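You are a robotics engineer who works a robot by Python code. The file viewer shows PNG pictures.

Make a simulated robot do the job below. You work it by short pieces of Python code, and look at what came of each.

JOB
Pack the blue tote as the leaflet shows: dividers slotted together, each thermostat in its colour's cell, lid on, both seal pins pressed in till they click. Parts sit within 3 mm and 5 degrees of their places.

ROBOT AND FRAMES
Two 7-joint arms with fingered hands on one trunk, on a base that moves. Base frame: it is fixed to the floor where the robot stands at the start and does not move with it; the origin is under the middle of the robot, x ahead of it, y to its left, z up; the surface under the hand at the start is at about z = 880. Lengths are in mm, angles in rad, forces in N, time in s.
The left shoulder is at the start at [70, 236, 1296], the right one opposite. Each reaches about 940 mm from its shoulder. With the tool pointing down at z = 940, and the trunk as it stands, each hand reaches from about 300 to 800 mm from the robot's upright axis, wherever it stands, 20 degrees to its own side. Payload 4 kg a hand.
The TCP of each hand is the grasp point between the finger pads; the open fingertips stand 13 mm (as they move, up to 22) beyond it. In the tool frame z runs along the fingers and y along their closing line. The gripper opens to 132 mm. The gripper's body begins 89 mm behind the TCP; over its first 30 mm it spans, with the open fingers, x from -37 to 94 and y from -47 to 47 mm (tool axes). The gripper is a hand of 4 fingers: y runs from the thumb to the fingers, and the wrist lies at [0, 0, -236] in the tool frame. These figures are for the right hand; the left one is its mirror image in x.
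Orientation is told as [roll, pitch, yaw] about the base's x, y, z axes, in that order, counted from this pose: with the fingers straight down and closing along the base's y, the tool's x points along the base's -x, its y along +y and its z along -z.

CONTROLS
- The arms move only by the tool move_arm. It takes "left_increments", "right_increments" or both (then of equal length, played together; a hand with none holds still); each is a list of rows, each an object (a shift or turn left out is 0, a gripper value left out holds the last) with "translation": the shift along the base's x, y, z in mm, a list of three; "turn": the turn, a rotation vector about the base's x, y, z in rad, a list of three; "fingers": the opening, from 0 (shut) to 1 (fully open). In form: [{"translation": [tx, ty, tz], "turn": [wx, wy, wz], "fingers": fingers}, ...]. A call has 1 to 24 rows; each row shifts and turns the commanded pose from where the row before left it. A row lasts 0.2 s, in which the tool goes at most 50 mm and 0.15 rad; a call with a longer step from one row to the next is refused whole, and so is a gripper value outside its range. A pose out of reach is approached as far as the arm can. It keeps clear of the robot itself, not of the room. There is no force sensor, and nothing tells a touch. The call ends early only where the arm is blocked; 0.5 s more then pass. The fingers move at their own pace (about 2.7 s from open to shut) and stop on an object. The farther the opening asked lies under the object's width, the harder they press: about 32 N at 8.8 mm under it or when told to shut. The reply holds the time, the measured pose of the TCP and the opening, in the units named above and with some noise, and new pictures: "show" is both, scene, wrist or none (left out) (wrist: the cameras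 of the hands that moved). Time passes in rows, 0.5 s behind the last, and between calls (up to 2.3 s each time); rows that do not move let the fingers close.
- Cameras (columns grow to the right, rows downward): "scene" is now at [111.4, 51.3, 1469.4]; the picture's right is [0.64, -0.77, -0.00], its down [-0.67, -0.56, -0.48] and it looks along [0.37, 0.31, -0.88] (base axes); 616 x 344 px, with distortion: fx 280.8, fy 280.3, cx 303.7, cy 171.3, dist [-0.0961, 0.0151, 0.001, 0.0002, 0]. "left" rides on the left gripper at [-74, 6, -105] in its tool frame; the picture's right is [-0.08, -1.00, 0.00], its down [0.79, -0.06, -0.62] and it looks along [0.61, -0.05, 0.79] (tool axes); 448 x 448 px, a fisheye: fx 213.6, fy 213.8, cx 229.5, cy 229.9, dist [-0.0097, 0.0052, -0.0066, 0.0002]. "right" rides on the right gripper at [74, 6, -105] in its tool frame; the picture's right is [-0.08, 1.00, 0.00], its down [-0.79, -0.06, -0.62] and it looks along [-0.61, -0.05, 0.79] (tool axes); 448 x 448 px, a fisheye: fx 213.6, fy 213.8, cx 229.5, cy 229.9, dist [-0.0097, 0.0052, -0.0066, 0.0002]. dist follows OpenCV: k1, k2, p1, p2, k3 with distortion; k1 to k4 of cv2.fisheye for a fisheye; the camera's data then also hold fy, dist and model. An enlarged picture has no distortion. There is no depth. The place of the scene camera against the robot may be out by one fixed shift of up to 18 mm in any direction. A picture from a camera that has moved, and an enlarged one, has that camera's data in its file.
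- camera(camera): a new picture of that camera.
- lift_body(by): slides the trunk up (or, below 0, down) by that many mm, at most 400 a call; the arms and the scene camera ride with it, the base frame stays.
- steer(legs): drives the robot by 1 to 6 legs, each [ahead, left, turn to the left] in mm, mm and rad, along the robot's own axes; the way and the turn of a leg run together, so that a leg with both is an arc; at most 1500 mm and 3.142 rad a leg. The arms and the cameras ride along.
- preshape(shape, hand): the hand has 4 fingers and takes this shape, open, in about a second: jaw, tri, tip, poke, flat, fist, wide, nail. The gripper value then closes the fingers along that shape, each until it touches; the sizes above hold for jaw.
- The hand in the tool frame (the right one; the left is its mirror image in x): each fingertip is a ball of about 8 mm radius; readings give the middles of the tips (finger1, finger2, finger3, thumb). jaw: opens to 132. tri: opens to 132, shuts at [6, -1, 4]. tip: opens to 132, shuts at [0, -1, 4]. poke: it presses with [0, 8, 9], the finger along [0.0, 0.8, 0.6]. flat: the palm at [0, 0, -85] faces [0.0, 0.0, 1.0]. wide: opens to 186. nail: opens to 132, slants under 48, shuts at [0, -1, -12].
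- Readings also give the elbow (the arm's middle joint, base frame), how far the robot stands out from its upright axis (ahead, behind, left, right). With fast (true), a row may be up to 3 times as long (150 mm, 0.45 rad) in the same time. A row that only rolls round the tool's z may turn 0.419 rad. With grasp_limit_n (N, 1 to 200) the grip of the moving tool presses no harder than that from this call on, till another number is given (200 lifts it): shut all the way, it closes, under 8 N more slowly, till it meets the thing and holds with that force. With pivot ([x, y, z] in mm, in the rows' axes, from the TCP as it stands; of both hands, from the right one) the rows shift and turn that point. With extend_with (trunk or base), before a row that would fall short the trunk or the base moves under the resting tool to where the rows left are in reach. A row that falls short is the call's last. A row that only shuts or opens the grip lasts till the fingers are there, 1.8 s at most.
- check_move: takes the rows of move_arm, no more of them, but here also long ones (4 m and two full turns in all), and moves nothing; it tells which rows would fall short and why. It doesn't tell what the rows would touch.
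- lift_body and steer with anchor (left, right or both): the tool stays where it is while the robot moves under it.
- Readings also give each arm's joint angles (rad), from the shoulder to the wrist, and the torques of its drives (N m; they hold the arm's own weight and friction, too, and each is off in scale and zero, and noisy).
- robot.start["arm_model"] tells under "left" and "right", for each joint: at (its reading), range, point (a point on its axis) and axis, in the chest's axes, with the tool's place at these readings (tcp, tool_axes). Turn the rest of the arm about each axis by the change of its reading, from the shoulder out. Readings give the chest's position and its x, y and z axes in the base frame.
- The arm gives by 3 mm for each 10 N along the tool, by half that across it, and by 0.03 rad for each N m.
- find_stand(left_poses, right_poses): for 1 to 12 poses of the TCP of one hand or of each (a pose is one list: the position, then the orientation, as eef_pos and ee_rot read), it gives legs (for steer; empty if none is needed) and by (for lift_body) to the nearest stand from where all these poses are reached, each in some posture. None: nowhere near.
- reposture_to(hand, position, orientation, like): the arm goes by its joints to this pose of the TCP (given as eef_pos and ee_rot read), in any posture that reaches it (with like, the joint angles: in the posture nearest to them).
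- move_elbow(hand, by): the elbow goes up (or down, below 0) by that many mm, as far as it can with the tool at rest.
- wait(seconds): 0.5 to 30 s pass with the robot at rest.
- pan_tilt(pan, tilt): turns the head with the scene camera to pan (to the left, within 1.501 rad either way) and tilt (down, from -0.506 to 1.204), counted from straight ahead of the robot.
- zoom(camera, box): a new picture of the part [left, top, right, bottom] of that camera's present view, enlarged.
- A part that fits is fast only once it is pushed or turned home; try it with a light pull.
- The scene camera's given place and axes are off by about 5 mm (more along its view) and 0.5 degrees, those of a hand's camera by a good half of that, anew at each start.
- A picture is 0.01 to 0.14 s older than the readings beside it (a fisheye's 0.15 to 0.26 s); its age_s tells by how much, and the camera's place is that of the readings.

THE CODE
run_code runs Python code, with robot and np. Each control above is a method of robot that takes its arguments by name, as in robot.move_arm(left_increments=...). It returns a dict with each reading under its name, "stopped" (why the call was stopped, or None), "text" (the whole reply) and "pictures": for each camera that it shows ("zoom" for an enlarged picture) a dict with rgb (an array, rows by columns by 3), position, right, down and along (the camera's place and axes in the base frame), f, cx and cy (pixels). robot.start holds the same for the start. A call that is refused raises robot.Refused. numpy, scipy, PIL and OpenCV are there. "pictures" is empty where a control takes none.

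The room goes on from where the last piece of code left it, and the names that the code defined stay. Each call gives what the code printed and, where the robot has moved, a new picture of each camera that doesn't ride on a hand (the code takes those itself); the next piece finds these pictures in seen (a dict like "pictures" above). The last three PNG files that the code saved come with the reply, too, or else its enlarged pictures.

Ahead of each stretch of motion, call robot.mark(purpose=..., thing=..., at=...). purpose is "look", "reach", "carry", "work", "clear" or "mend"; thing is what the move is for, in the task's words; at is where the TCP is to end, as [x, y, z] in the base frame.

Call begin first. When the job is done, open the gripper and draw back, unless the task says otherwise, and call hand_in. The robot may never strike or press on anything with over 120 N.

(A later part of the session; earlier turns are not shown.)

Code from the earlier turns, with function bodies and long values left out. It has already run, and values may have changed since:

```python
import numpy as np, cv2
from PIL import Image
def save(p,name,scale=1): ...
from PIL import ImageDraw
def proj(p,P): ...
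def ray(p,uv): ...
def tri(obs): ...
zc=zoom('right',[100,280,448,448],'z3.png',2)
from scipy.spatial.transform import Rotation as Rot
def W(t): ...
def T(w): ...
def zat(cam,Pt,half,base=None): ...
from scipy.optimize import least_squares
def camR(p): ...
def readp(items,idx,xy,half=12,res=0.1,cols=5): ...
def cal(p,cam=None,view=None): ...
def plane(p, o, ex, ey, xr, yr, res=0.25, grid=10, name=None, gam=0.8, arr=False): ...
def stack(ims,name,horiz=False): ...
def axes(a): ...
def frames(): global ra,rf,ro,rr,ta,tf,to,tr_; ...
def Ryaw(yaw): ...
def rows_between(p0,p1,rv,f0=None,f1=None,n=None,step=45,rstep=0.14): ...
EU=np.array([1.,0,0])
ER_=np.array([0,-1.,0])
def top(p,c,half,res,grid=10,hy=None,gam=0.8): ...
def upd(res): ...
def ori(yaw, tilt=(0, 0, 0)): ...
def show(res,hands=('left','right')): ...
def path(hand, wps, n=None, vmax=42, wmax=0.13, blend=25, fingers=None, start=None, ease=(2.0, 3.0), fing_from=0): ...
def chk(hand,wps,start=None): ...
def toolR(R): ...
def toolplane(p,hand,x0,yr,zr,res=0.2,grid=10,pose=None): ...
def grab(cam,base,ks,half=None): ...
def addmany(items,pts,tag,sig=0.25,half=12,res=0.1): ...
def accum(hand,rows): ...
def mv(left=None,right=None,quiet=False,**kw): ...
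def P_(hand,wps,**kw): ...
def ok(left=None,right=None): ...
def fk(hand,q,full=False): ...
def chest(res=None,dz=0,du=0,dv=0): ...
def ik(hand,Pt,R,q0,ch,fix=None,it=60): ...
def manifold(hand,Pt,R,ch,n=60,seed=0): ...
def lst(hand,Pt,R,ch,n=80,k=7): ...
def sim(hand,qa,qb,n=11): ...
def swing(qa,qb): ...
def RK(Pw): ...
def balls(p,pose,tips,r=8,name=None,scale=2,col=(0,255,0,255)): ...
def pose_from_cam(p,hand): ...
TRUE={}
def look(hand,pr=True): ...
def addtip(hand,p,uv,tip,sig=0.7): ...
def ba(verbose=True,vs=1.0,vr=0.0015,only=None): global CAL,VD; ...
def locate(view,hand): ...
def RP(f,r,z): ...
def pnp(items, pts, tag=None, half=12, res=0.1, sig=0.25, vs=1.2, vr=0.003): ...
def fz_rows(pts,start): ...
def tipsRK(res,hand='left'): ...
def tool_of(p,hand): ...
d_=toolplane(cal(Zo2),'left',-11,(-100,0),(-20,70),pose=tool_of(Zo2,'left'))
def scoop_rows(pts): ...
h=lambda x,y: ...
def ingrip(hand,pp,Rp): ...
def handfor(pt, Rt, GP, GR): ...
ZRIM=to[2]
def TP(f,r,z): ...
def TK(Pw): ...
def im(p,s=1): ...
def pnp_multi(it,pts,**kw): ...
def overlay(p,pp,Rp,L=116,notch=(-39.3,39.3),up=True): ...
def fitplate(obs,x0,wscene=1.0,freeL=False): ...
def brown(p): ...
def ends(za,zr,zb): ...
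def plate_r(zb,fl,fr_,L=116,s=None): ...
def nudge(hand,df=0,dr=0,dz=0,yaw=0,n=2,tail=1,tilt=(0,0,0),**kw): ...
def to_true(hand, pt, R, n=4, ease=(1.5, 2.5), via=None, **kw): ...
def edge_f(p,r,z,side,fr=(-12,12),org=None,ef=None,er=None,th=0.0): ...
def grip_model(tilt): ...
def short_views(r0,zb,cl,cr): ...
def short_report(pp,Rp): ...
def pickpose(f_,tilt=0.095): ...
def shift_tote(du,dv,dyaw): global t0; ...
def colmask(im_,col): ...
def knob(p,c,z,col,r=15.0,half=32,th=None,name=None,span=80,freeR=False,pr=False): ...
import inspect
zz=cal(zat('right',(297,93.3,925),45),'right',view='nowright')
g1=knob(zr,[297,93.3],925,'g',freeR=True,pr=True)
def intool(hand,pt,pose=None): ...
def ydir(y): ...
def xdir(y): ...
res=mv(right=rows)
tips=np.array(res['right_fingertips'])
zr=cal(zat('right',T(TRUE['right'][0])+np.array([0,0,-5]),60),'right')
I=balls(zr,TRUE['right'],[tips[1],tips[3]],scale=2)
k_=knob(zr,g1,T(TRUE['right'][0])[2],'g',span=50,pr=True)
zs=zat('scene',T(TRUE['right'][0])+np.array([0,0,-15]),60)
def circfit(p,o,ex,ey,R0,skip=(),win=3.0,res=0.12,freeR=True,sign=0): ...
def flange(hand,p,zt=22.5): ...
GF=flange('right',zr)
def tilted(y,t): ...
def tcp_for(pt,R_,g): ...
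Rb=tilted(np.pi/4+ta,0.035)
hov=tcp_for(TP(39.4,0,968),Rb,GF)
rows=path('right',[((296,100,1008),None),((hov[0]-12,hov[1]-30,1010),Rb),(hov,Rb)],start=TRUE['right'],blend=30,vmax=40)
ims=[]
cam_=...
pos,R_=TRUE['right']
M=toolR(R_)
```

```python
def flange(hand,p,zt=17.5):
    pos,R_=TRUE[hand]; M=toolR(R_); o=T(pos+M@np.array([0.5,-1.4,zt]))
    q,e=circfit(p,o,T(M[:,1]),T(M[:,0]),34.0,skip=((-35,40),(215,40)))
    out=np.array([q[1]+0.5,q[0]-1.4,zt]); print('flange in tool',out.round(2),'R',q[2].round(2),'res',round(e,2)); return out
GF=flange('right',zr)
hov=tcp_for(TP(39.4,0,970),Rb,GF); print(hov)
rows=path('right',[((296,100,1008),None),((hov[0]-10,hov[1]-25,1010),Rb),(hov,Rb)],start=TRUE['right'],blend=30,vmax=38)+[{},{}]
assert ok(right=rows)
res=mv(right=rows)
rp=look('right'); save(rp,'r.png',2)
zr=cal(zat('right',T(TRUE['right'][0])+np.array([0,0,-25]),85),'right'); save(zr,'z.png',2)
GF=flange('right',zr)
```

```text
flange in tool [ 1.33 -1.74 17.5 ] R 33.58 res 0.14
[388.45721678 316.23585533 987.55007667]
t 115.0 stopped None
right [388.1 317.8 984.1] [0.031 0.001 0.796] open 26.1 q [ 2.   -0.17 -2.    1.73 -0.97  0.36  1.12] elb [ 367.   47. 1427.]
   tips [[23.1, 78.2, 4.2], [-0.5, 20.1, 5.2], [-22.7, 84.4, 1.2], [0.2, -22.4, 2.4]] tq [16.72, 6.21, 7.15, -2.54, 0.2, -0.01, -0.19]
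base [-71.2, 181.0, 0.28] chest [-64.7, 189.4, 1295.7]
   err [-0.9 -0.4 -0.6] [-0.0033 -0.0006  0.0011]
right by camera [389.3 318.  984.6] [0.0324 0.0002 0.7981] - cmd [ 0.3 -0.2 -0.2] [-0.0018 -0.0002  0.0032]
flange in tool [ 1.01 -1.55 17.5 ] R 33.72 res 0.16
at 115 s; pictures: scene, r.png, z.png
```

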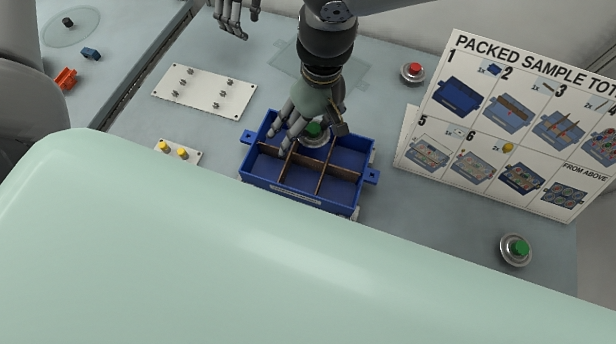

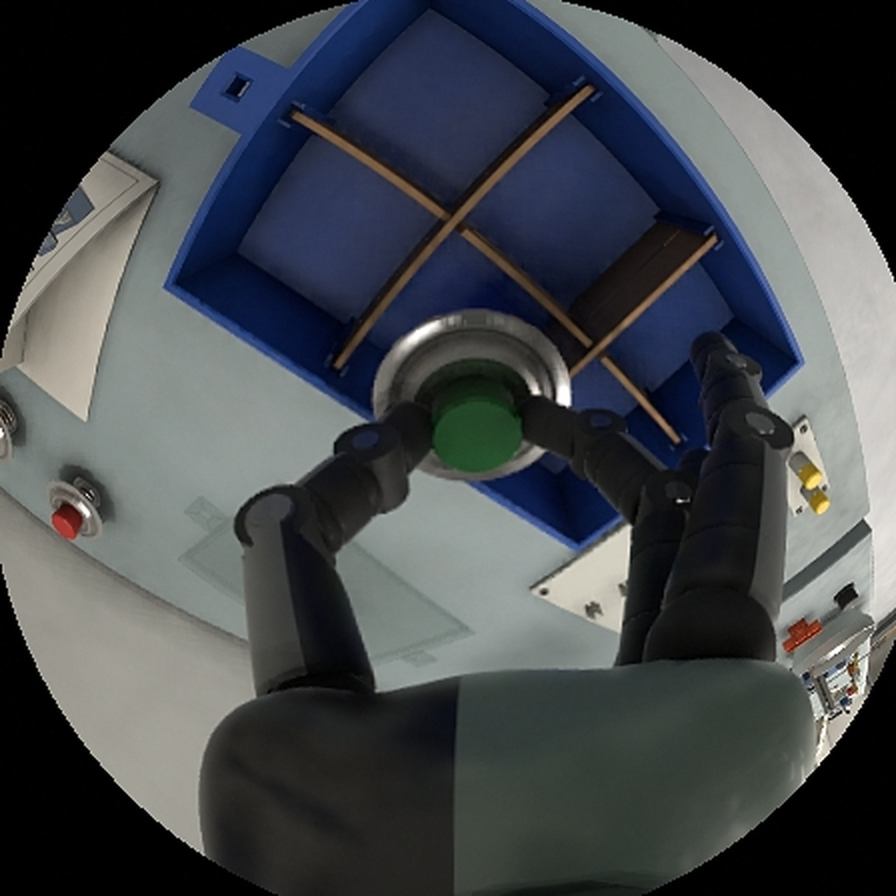

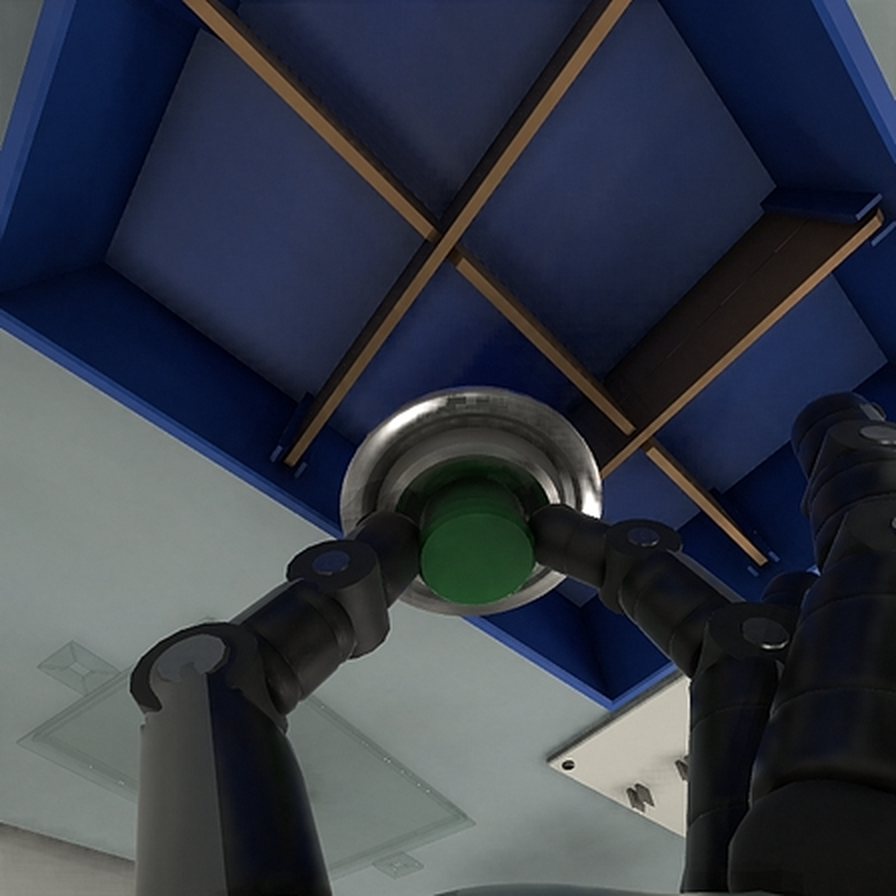

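```python
def divfit(p,ff=(-60,-20,20,60),name='d.png',pr=True,zt=933.5):
    # centre lines of the dividers' tops in tote axes, as this picture sees them
    im_,xs,ys=plane(p,TP(0,0,zt),tr_,tf,(-125,125),(-90,90),0.2,arr=True); f_=im_.astype(np.float32)
    m=(f_[...,0]-f_[...,2])
    out={}
    for nm,r0 in (('L',-39.35),('R',39.35)):
        v=[]
        for f0 in np.arange(-65,66,10):
            if abs(f0)<8: continue
            pr_=m[(np.abs(ys-f0)<3)][:,np.abs(xs-r0)<8].mean(0); x_=xs[np.abs(xs-r0)<8]
            if pr_.max()>25:
                w_=np.clip(pr_-0.6*pr_.max(),0,None); v.append((f0,(w_*x_).sum()/w_.sum()-r0,(w_>0).sum()*0.2))
        out[nm]=np.array(v)
    v=[]
    for r0 in np.arange(-105,106,10):
        if abs(abs(r0)-39.35)<8: continue
        pr_=m[np.abs(ys)<8][:,np.abs(xs-r0)<3].mean(1); y_=ys[np.abs(ys)<8]
        if pr_.max()>25:
            w_=np.clip(pr_-0.6*pr_.max(),0,None); v.append((r0,(w_*y_).sum()/w_.sum(),(w_>0).sum()*0.2))
    out['long']=np.array(v)
    if pr:
        for k in out: print(k,[(int(a),round(float(b),1)) for a,b,w in out[k] if 1.5<w<4])
    I=Image.fromarray(np.clip(255*(im_/255.)**0.6,0,255).astype(np.uint8)); d=ImageDraw.Draw(I,'RGBA')
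    X=lambda r:(r+125)/0.2; Y=lambda f:(90-f)/0.2
    for r0 in (-39.35,39.35): d.line([(X(r0),0),(X(r0),I.height)],fill=(0,255,0,140))
    d.line([(0,Y(0)),(I.width,Y(0))],fill=(0,255,0,140))
    if name: I.save(name)
    return out
o_=divfit(zr)
print('flange in tote',TK(TRUE['right'][0]+toolR(TRUE['right'][1])@GF))
plane(zr,TP(0,0,ZRIM),tr_,tf,(-125,125),(-90,90),0.2,grid=10,name='e.png',gam=0.6);
```

```text
L [(-65, 1.2), (-55, 1.2), (-45, 1.2), (-35, 1.3), (-25, 1.2), (-15, 1.2), (15, 1.1)]
R [(-55, -0.6), (-45, -0.1), (-35, -0.1), (-25, -0.1), (-15, -0.1), (15, -0.1), (25, -0.1), (35, -0.1), (45, -0.1), (55, -0.2), (65, -0.2)]
long [(-105, 0.8), (-95, 0.8), (-85, 0.7), (-75, 0.8), (-65, 0.7), (-55, 0.7), (-25, 0.8), (-15, 0.8), (-5, 0.8), (5, 0.8), (15, 0.8), (25, 0.9), (55, 1.0), (65, 1.0), (75, 1.0), (85, 1.1), (95, 1.1)]
flange in tote [ 40.4  -2.1 967. ]
at 115 s; pictures: d.png, e.png
```

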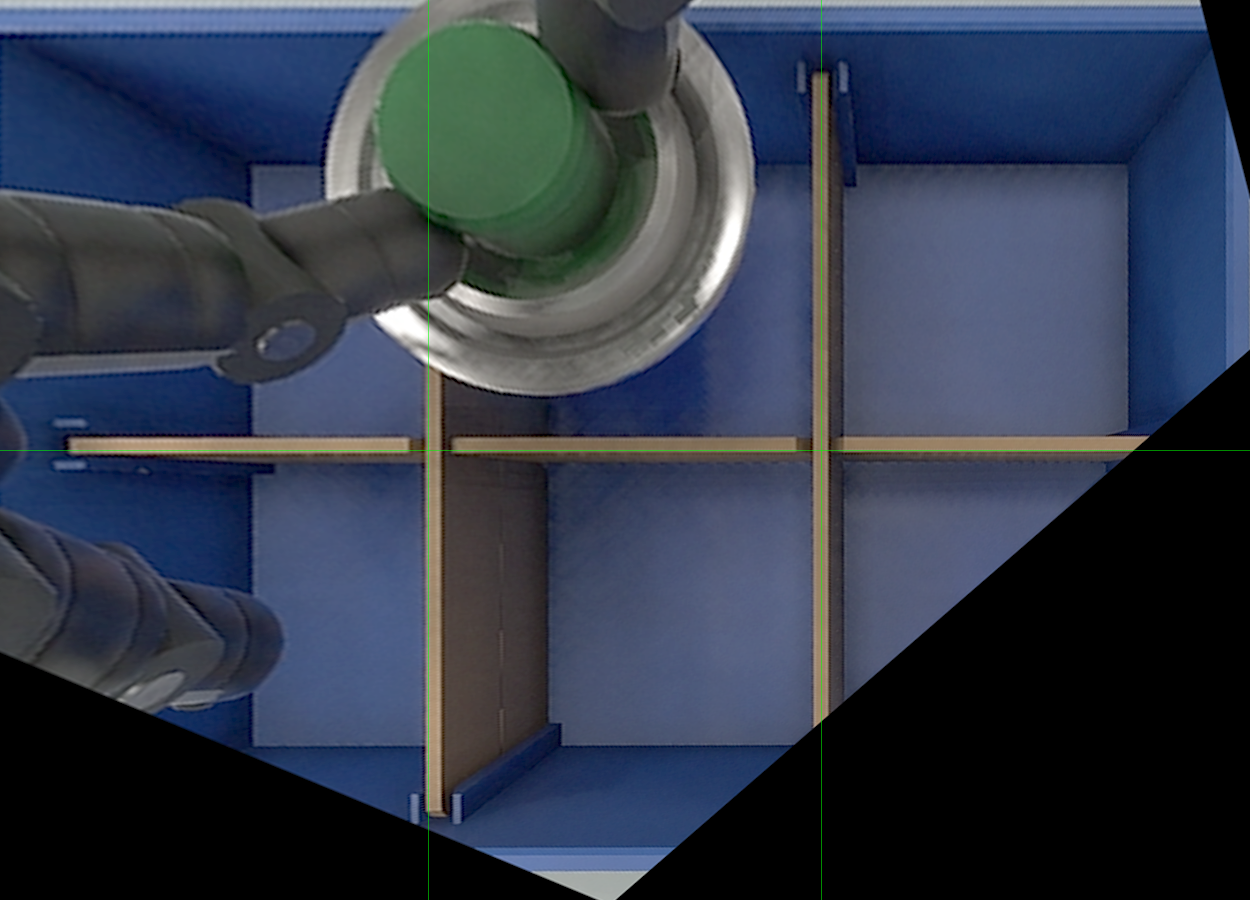

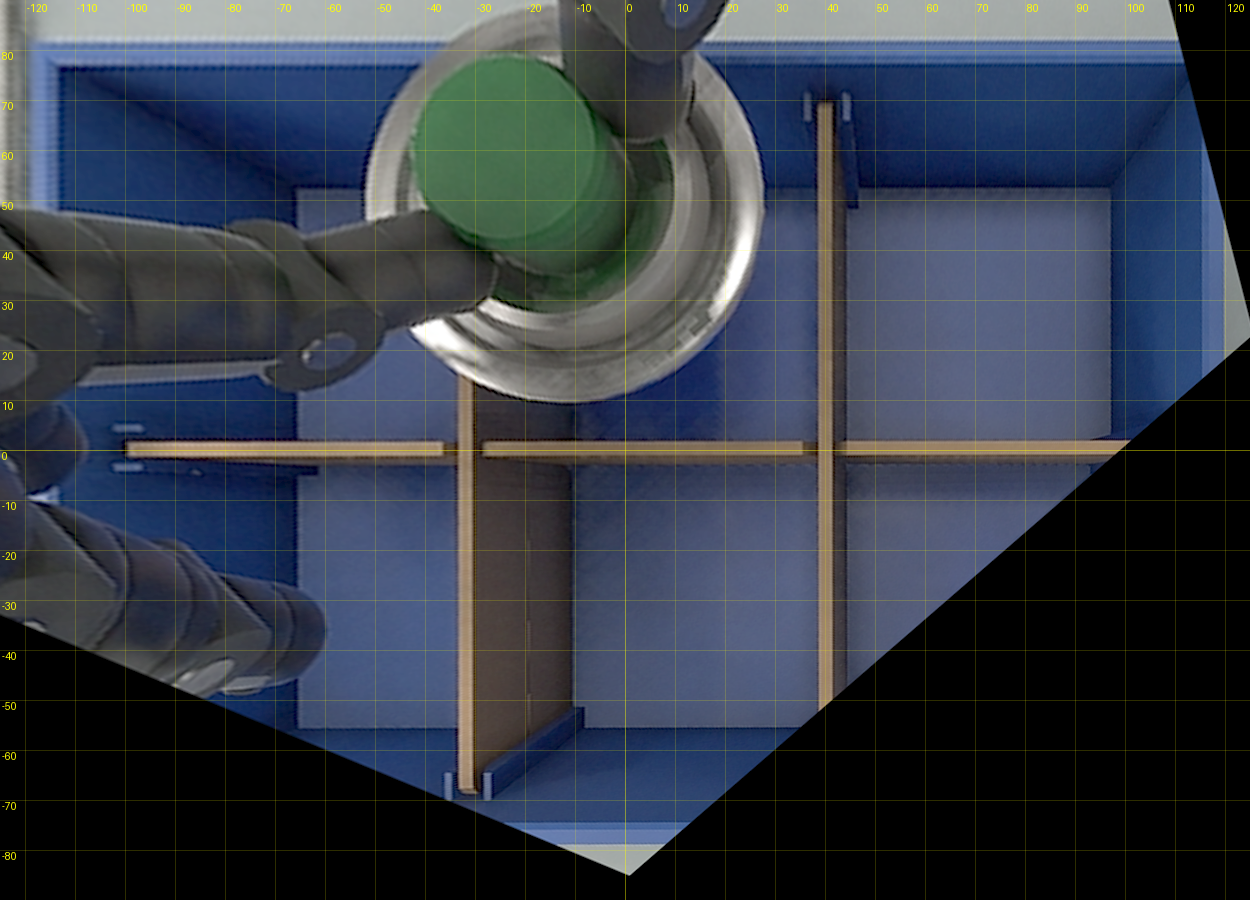

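```python
def fixtrue(hand,df,dr,dz):
    p_,R_=TRUE[hand]; TRUE[hand]=(p_+W(tf*df+tr_*dr+np.array([0,0,dz])),R_)
fixtrue('right',-1.7,0.2,1.7)
R0_=ori(ta)
a_=tcp_for(TP(39.4,0,955),R0_,GF); b_=tcp_for(TP(39.4,0,928),R0_,GF)
rows=path('right',[(a_,R0_),(b_,R0_)],start=TRUE['right'],blend=20,vmax=42,wmax=0.14,n=9)+[{},{}]
assert ok(right=rows)
res=mv(right=rows)
rp=look('right')
zr=cal(zat('right',T(TRUE['right'][0])+np.array([0,0,-10]),80),'right'); save(zr,'z.png',2)
GF=flange('right',zr); o_=divfit(zr); print('flange in tote',TK(TRUE['right'][0]+toolR(TRUE['right'][1])@GF))
zs=zat('scene',TP(39.4,0,935),70); save(zs,'s.png',2)
```

```text
t 117.4 stopped None
right [387.  315.7 944.2] [0.001 0.    0.013] open 26.3 q [ 1.85 -0.18 -1.97  1.68 -1.09  0.22  1.85] elb [ 380.   54. 1379.]
   tips [[23.1, 78.2, 4.2], [0.2, 18.7, 3.4], [-22.7, 84.4, 1.2], [0.2, -22.4, 2.4]] tq [18.62, 5.96, 5.55, -4.05, -0.6, -1.66, -0.2]
base [-71.3, 181.0, 0.28] chest [-66.2, 188.4, 1296.3]
   err [-3.7 -0.7  0.2] [-0.0004  0.0013  0.0024]
right by camera [387.5 316.1 944.8] [ 0.0012 -0.0002  0.0143] - cmd [-3.2 -0.3  0.8] [-0.0002  0.0011  0.0037]
flange in tool [-0.53 -1.64 17.5 ] R 36.82 res 0.57
L [(-45, 1.2), (-35, 1.2), (-25, 1.2), (-15, 1.2), (15, 1.3), (25, 1.4), (35, 1.4)]
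R [(25, -0.9), (35, -0.7)]
long [(-85, -0.9), (-75, -1.0), (-65, -1.0), (-55, -0.9), (-25, -1.0), (-15, -1.1), (-5, -1.1), (5, -1.2), (15, -1.2), (55, -1.1), (65, -1.2), (75, -1.1), (85, -1.1), (95, -1.1)]
flange in tote [ 39.1  -0.  927.3]
at 117 s; pictures: scene, z.png, d.png, s.png
```

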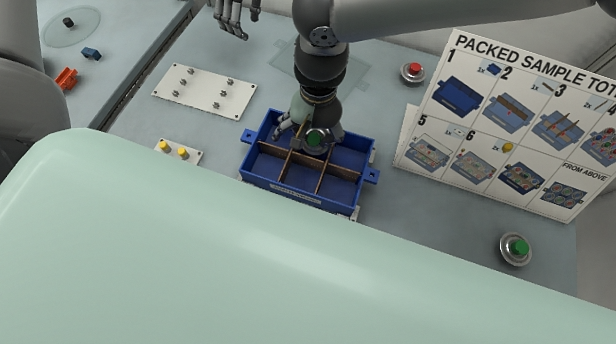

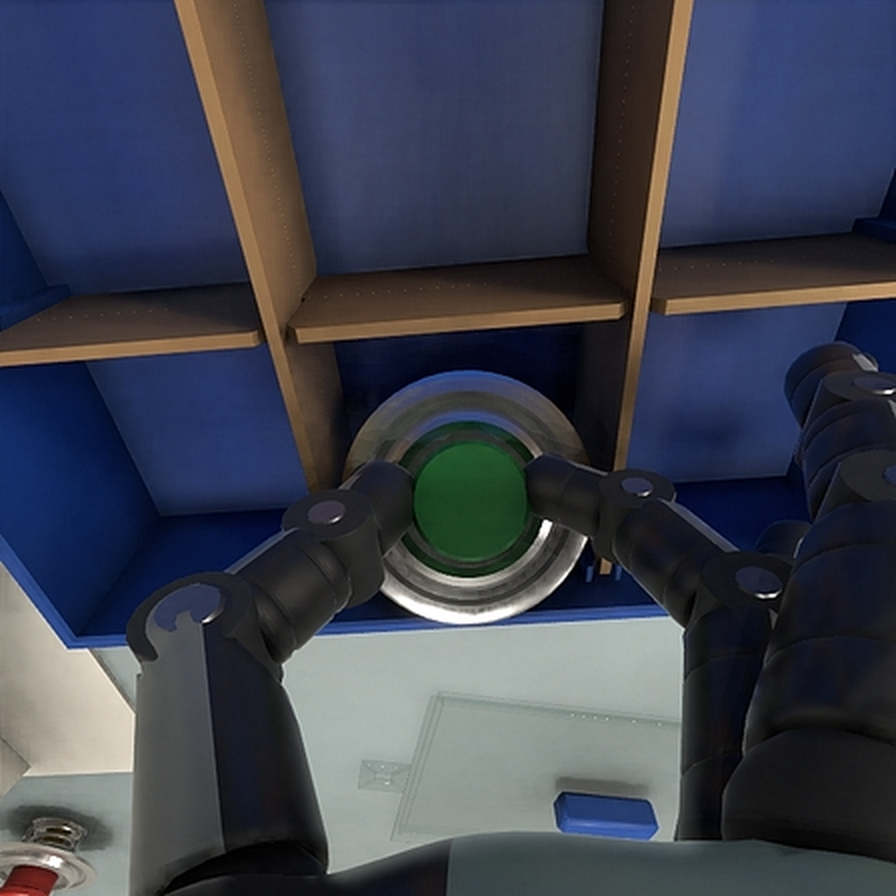

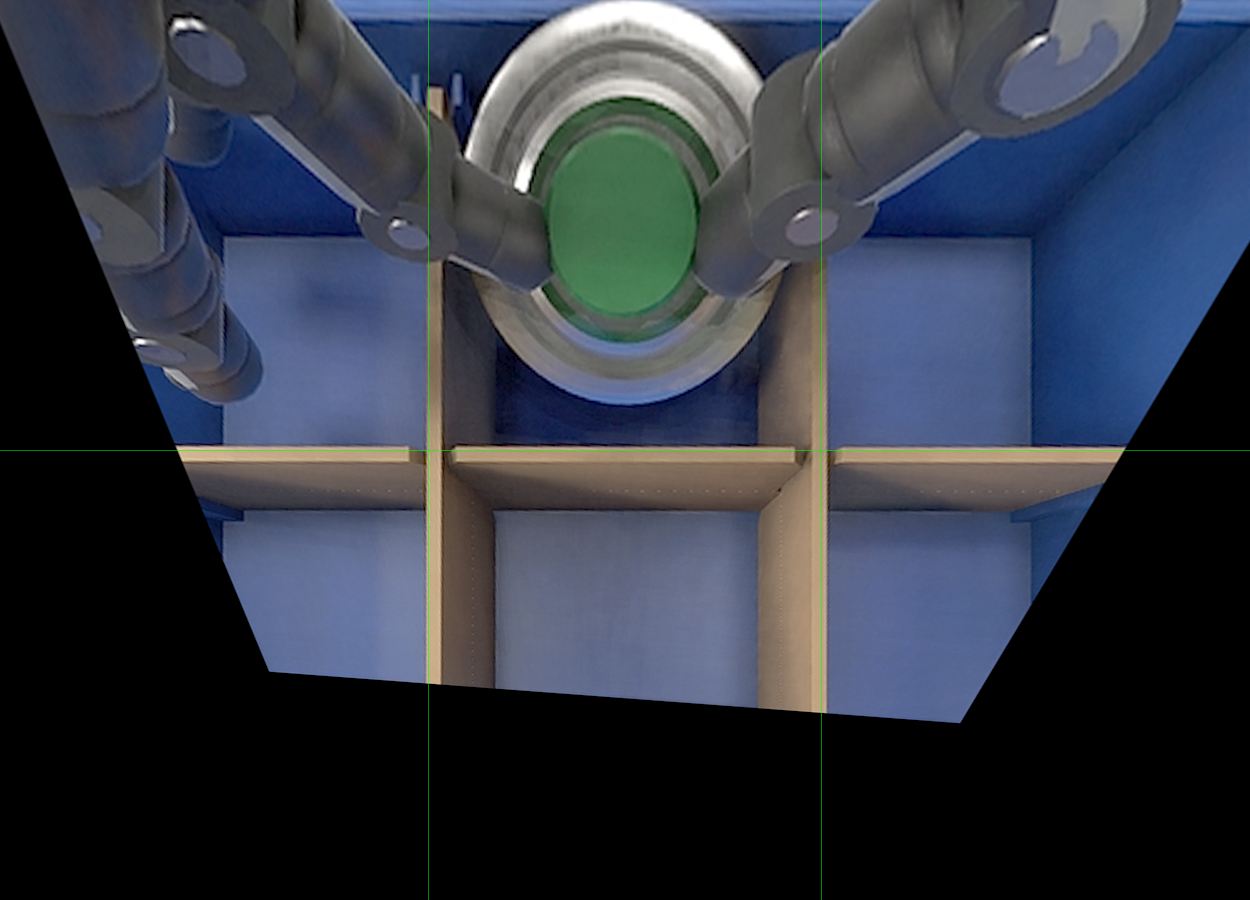

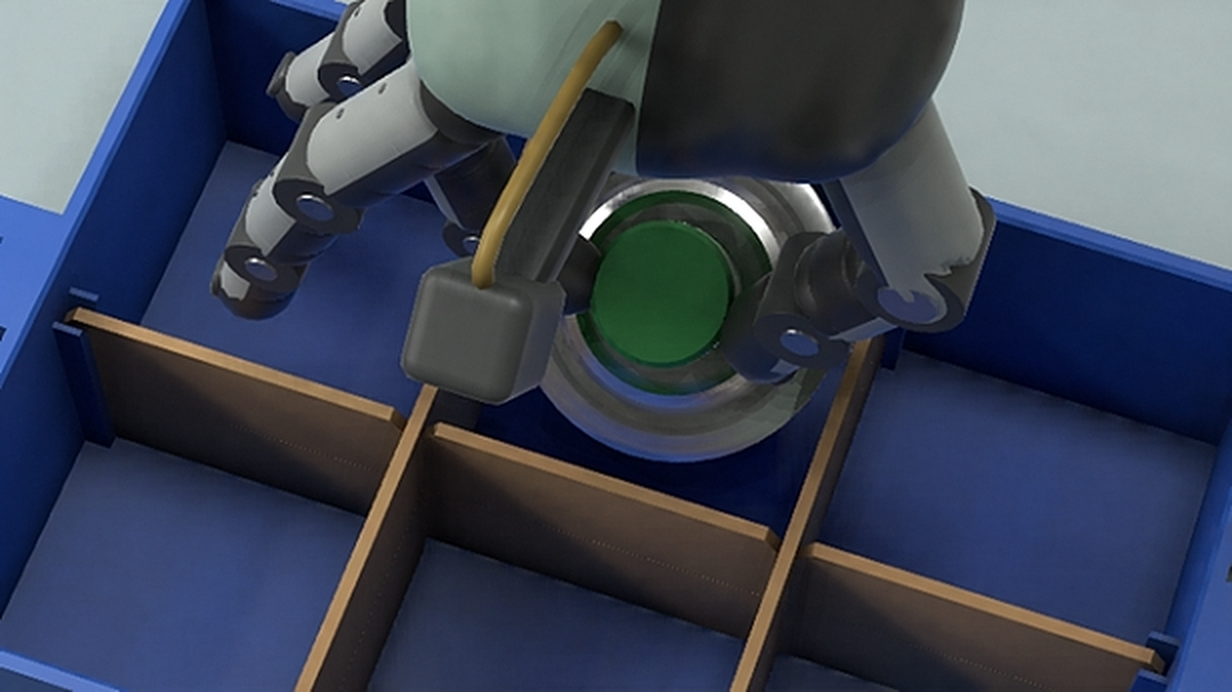

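```python
zq=cal(zat('right',(690,140,903),40),'right'); save(zq,'z.png',2)
print(T(zq['position']))
rq=knob(zq,[690,140],925,'r',half=45,pr=True,span=60)
cp=T(zq['position']); d_=np.array([690,140,0])-cp; d_[2]=0; d_/=np.linalg.norm(d_); e_=np.array([d_[1],-d_[0],0])
plane(zq,np.array([rq[0],rq[1],879.5]),e_,np.array([0,0,1.]),(-45,45),(-20,70),0.1,grid=10,name='a.png');
zc=cal(zat('right',T(TRUE['right'][0])+np.array([0,0,-10]),45),'right'); save(zc,'c.png',2)
```

```text
[ 313.14524819  313.66364681 1051.15167517]
Traceback (most recent call last):
  File "code120", line 3, in <module>
    rq=knob(zq,[690,140],925,'r',half=45,pr=True,span=60)
  File "code106", line 21, in knob
    s=least_squares(lambda x:np.r_[np.linalg.norm(pts-x[:2],axis=1)-x[2],(x[2]-r)*(0.01 if freeR else 30)],np.r_[q,r],loss='cauchy',f_scale=0.15); q=s.x[:2]
  File "code106", line 21, in <lambda>
    s=least_squares(lambda x:np.r_[np.linalg.norm(pts-x[:2],axis=1)-x[2],(x[2]-r)*(0.01 if freeR else 30)],np.r_[q,r],loss='cauchy',f_scale=0.15); q=s.x[:2]
                                                  ~~~^~~~~~
ValueError: operands could not be broadcast together with shapes (0,) (2,)
at 117 s; pictures: z.png
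```

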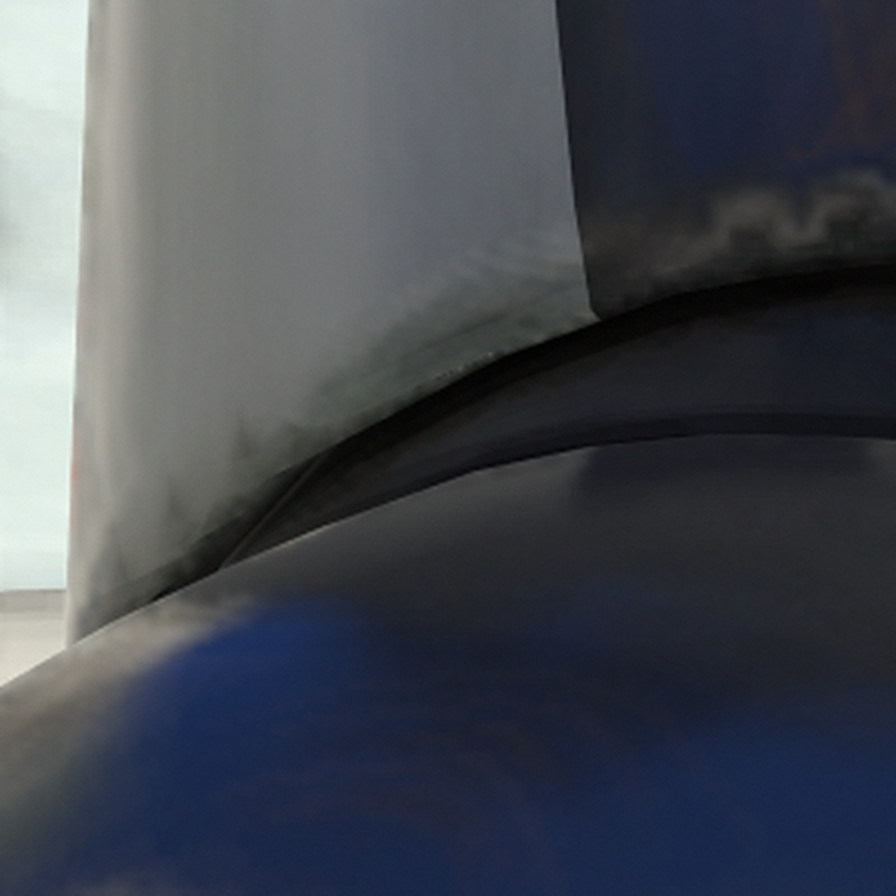

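```python
rp=look('right'); save(rp,'r.png',2)
zq=cal(zat('right',(685,30,903),45),'right')
cp=T(zq['position']); d_=np.array([685,30,0])-cp; d_[2]=0; d_/=np.linalg.norm(d_); e_=np.array([d_[1],-d_[0],0])
plane(zq,np.array([685,30,879.5]),e_,np.array([0,0,1.]),(-50,50),(-20,70),0.12,grid=10,name='a.png');
zc=cal(zat('right',T(TRUE['right'][0])+np.array([0,0,-10]),45),'right'); save(zc,'c.png',2)
```

```text
right by camera [387.5 316.1 944.8] [ 0.0012 -0.0002  0.0143] - cmd [-3.2 -0.3  0.8] [-0.0002  0.0011  0.0037]
at 117 s; pictures: r.png, a.png, c.png
```

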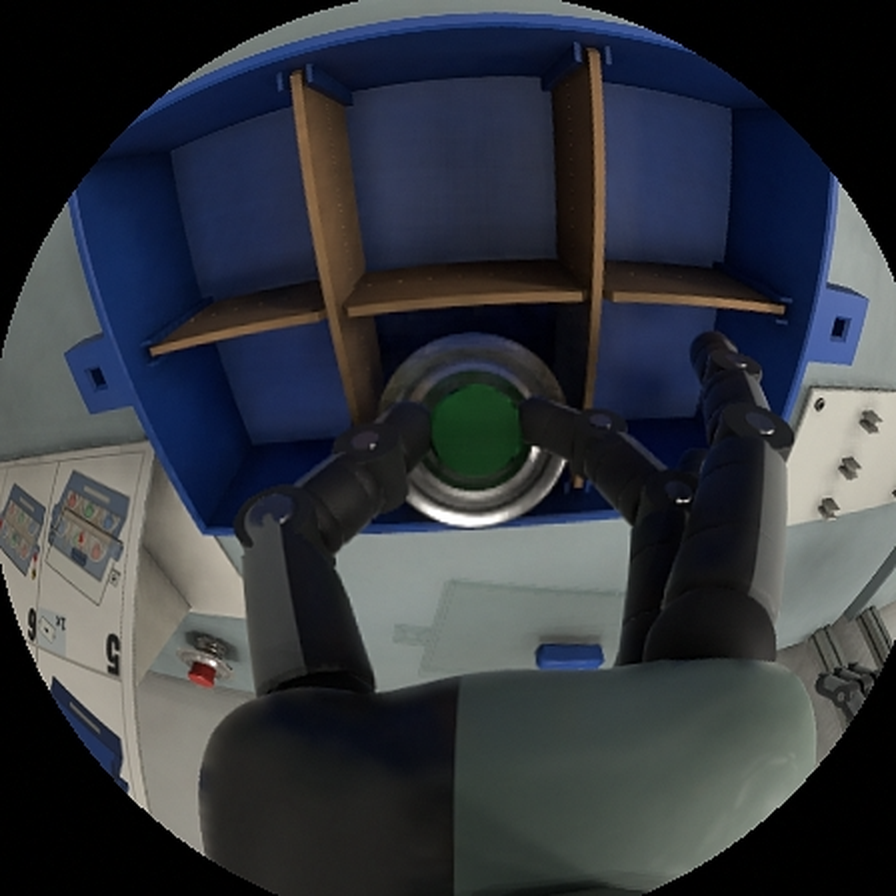

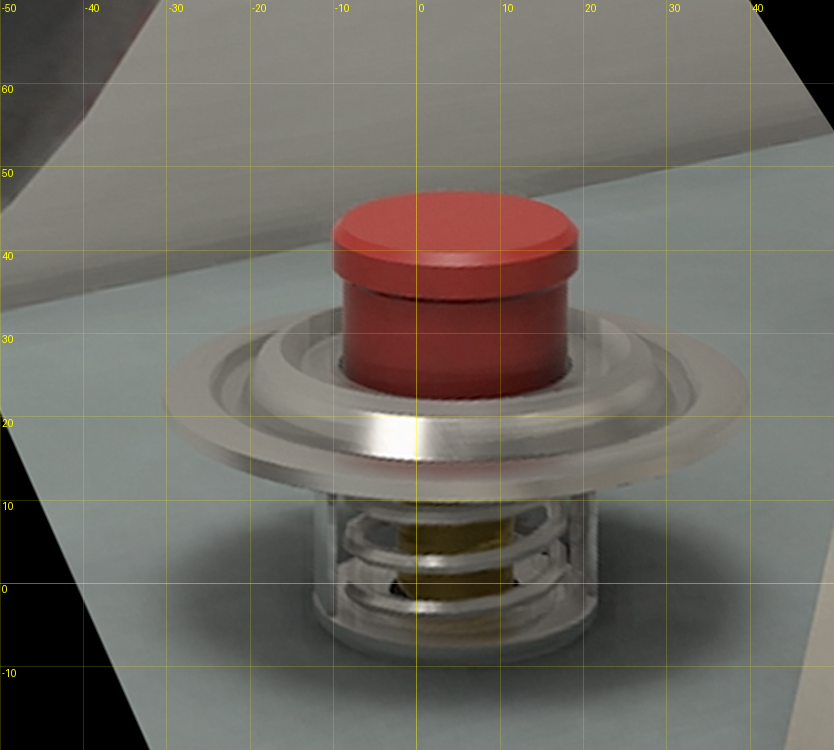

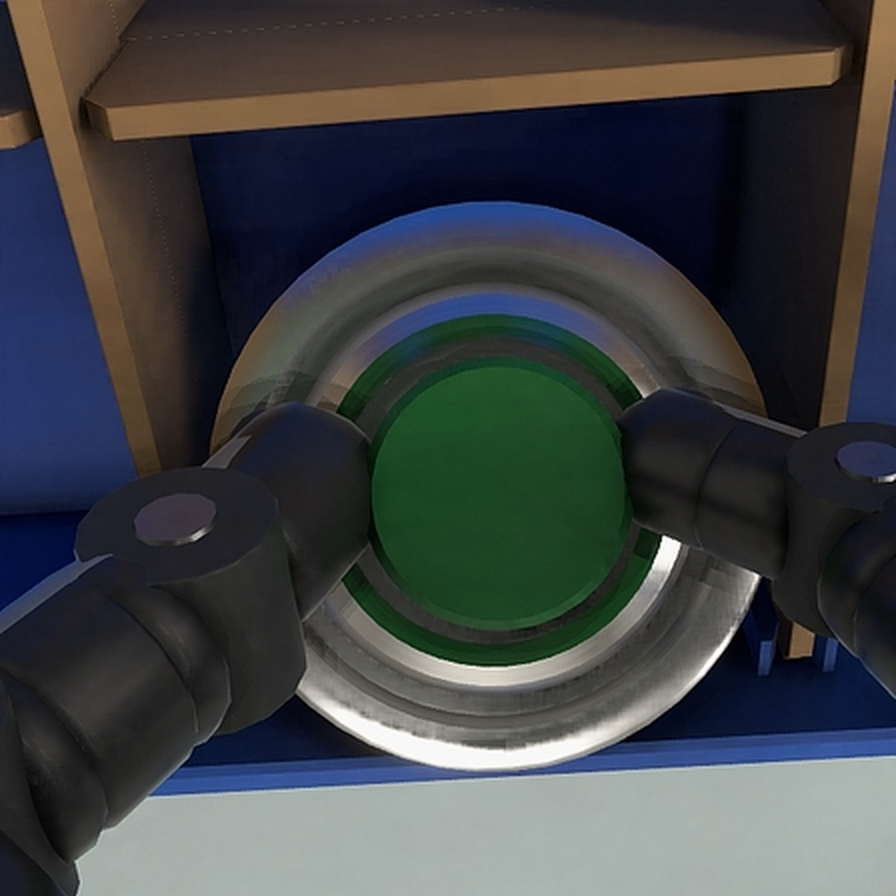

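```python
robot.mark(purpose='mend',thing='green thermostat tilted on the rim',at=W((388,316,965)).tolist())
rows=[{'translation':W((-1,0,4)).tolist()},{'translation':W((-1,0,8)).tolist()},{'translation':W((0,0,6)).tolist()},{'translation':W((0,0,2)).tolist()},{},{}]
res=mv(right=rows)
rp=look('right')
zc=cal(zat('right',T(TRUE['right'][0])+np.array([0,0,-10]),60),'right'); save(zc,'c.png',2)
zs=zat('scene',TP(39.4,0,950),70); save(zs,'s.png',2)
```

```text
t 119.0 stopped None
right [388.1 314.5 963.2] [-0.002 -0.003  0.011] open 25.5 q [ 1.88 -0.17 -1.94  1.7  -1.11  0.24  1.86] elb [ 378.   47. 1391.]
   tips [[22.8, 80.7, 2.9], [0.1, 19.2, 5.3], [-23.1, 88.9, -2.5], [0.2, -22.4, 2.4]] tq [17.61, 3.84, 7.95, -1.69, 0.08, -0.05, -0.18]
base [-71.2, 181.0, 0.28] chest [-64.7, 190.5, 1296.1]
   err [-0.6 -2.  -0.8] [-0.0033 -0.0018  0.0004]
right by camera [389.6 314.4 963.9] [ 0.0023 -0.0028  0.013 ] - cmd [ 0.9 -2.1 -0.1] [ 0.001  -0.0015  0.0024]
at 119 s; pictures: scene, c.png, s.png
```

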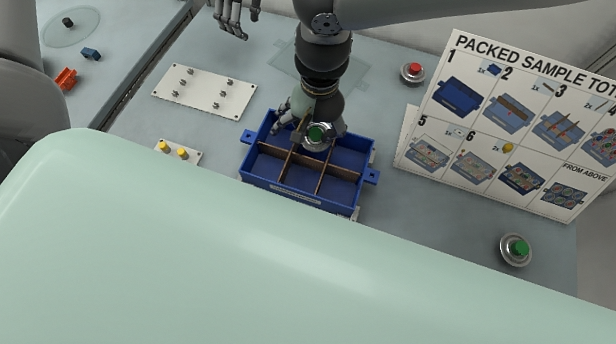

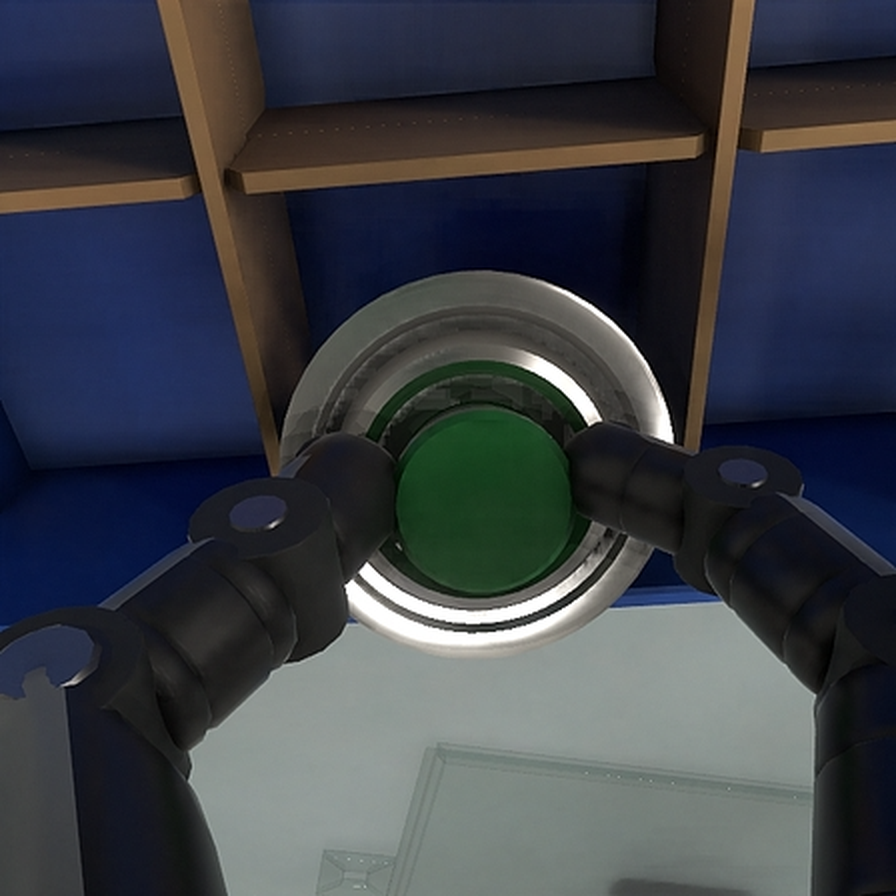

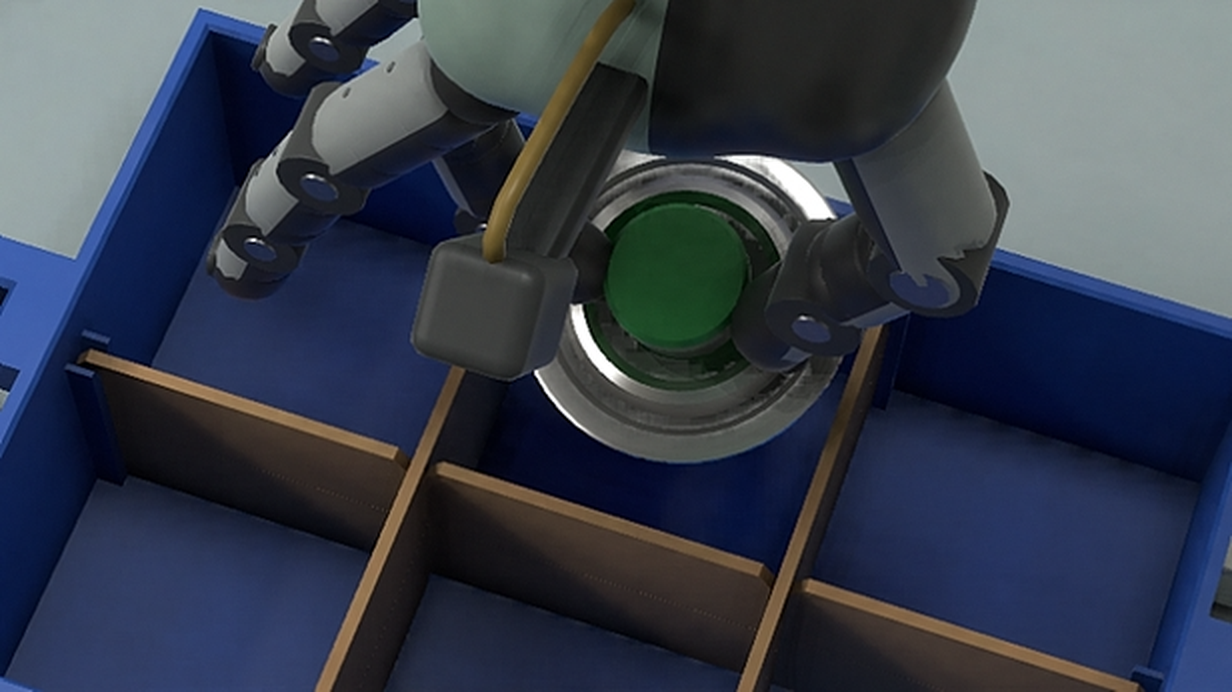

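```python
def edge_pts(p,P3,Nrm,win,sign=0,chan=None,blur=0.8):
    # for model points P3 (base frame) search along the picture direction of Nrm; return pixel points and strengths
    g=cv2.GaussianBlur(p['rgb'].astype(np.float32),(0,0),blur)
    if chan is not None: g=(g@np.array(chan,np.float32))[...,None]
    uv=proj(p,P3); d_=proj(p,P3+Nrm*0.5)-uv; sc=np.linalg.norm(d_,axis=1,keepdims=True)*2; d_=d_/np.linalg.norm(d_,axis=1,keepdims=True)
    out=[];st=[]
    for q,dd,s1 in zip(uv,d_,sc[:,0]):
        t=np.arange(-win*s1,win*s1,0.1); X=q[None]+t[:,None]*dd[None]
        if X.min()<2 or X[:,0].max()>g.shape[1]-3 or X[:,1].max()>g.shape[0]-3 or len(t)<5: out.append(q); st.append(0); continue
        v=cv2.remap(g,X[None,:,0].astype(np.float32),X[None,:,1].astype(np.float32),cv2.INTER_CUBIC)[0].reshape(len(t),-1)
        v=cv2.GaussianBlur(v,(1,9),2); gr=np.gradient(v,axis=0)*10
        e=np.linalg.norm(gr,axis=1) if sign==0 else sign*gr.mean(1)
        k=np.argmax(e); out.append(X[k]); st.append(e[k])
    return np.array(out),np.array(st)
RF=34.4; RKN=14.75; DF=18.3
def tfit(p,hand,th0=0.0,col='g',pr=True,c0=None):
    pos,R_=TRUE[hand]; M=toolR(R_)
    def frame(x):
        Q=M@Rot.from_rotvec([x[3],x[4],0]).as_matrix(); return pos+M@x[:3],Q
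    def circ(x,R,d,an):
        o,Q=frame(x); n_=np.cos(an)[:,None]*Q[:,0]+np.sin(an)[:,None]*Q[:,1]; return o+Q[:,2]*d+R*n_,n_
    x=np.array([0.,-1.5,2.,0,th0]) if c0 is None else np.array(c0,float)
    aF=np.radians(np.r_[np.arange(-75,76,4),np.arange(150,211,4)]); aK=np.radians(np.r_[np.arange(115,246,5)])
    ch={'g':(-.5,1,-.5),'r':(1,-.5,-.5),'b':(-.5,-.5,1)}[col]
    for win in (5,2.5,1.0):
        P1_,n1=circ(x,RF,DF,aF); P2_,n2=circ(x,RKN,0,aK)
        e1,s1=edge_pts(p,P1_,n1,win); e2,s2=edge_pts(p,P2_,n2,min(win,2.5),sign=-1,chan=ch)
        def rs(x):
            o,Q=frame(x); r_=[]
            for e,s_,R,d in ((e1,s1,RF,DF),(e2,s2,RKN,0)):
                D=np.array([ray(p,q) for q in e]); D=D if D.ndim==2 else D[:,-1]
                t=((o+Q[:,2]*d-p['position'])@Q[:,2])/(D@Q[:,2]); X=p['position']+D*t[:,None]-(o+Q[:,2]*d)
                r_.append((np.linalg.norm(X,axis=1)-R)*(s_>2))
            return np.r_[r_[0],r_[1],x[3]*3]
        s_=least_squares(rs,x,loss='cauchy',f_scale=0.15 if win<3 else 0.5); x=s_.x
    o,Q=frame(x); I=Image.fromarray(np.clip(255*(p['rgb']/255.)**0.7,0,255).astype(np.uint8)).resize((p['rgb'].shape[1]*2,p['rgb'].shape[0]*2),Image.LANCZOS); d=ImageDraw.Draw(I,'RGBA'); an=np.linspace(0,2*np.pi,90)
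    for R,dd in ((RF,DF),(RKN,0)): d.line([tuple(q) for q in (proj(p,circ(x,R,dd,an)[0])+0.5)*2],fill=(255,255,0,200))
    tfit.img=I; g=M.T@(o+Q[:,2]*DF-pos)
    if pr: print('knob edge in tool',x[:3].round(2),'tilt about x,y deg',np.degrees(x[3:]).round(1),'flange in tool',g.round(2),'res',np.median(np.abs(s_.fun)).round(2))
    return x,g
print(ray(zc,[100,100]))
x_,GF=tfit(zc,'right',-0.3,c0=[1.5,-1.5,2,0,-0.3]); tfit.img.save('k.png')
```

```text
[ 0.30789711 -0.19073753 -0.93210437]
knob edge in tool [-5.55 -0.57  5.53] tilt about x,y deg [ 4.4 -6.5] flange in tool [-7.62 -1.98 23.66] res 0.12
at 119 s; pictures: k.png
```

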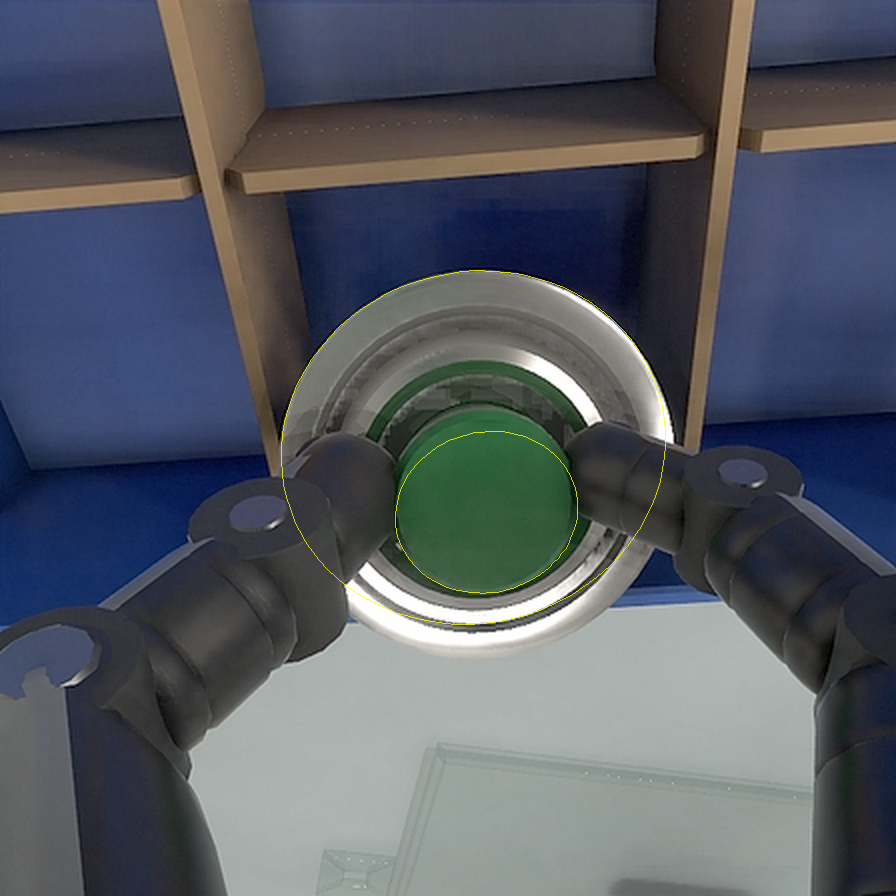

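```python
src=inspect.getsource(tfit).replace("for win in (5,2.5,1.0):","for win in wins:").replace("c0=None):","c0=None,wins=(2.2,1.2,0.8)):")
exec(src)
for th in (-0.35,-0.42):
    x_,GF=tfit(zc,'right',c0=[1.0,-1.5,1.5,0,th])
tfit.img.save('k.png')
```

```text
knob edge in tool [-2.85  0.53  3.09] tilt about x,y deg [  7.5 -13.8] flange in tool [-7.2  -1.82 20.7 ] res 0.11
knob edge in tool [-0.82 -0.71  2.17] tilt about x,y deg [  3.2 -19.5] flange in tool [-6.91 -1.72 19.39] res 0.1
at 119 s; pictures: k.png
```

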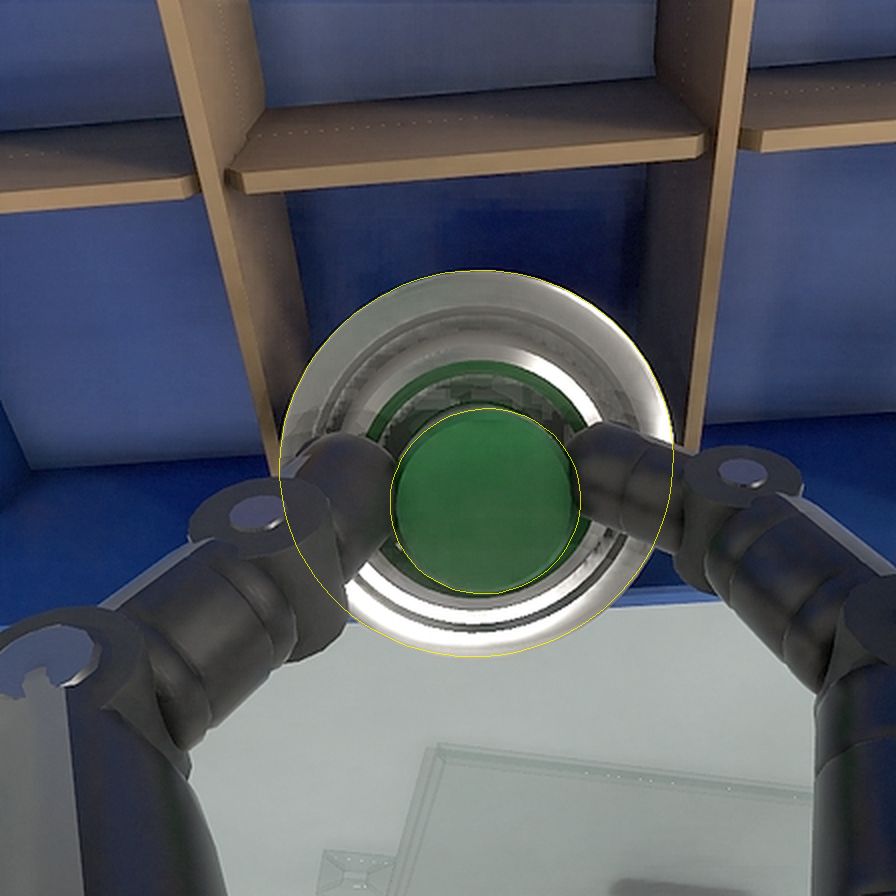

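```python
res=upd(robot.wait(seconds=1.0)); show(res,['right'])
rp=look('right')
zc=cal(zat('right',T(TRUE['right'][0])+np.array([0,0,-10]),60),'right')
x_,GF=tfit(zc,'right',c0=x_); tfit.img.save('k.png')
```

```text
t 120.0 stopped None
right [388.  314.5 963.1] [ 0.    -0.001  0.014] open 24.5 q [ 1.88 -0.17 -1.94  1.7  -1.11  0.24  1.86] elb [ 381.   48. 1389.]
   tips [[22.2, 77.9, 3.2], [0.1, 19.2, 5.3], [-23.4, 80.5, 3.0], [0.2, -22.4, 2.4]] tq [17.51, 4.4, 7.87, -1.57, 0.04, -0.04, -0.15]
base [-71.2, 181.0, 0.28] chest [-64.6, 190.5, 1296.1]
right by camera [389.5 314.4 963.8] [ 0.0022 -0.0026  0.0134] - cmd [ 0.8 -2.  -0.2] [ 0.0009 -0.0014  0.0027]
knob edge in tool [-2.74  0.08  3.23] tilt about x,y deg [  6.2 -14.5] flange in tool [-7.32 -1.86 20.84] res 0.11
at 120 s; pictures: scene, k.png
```

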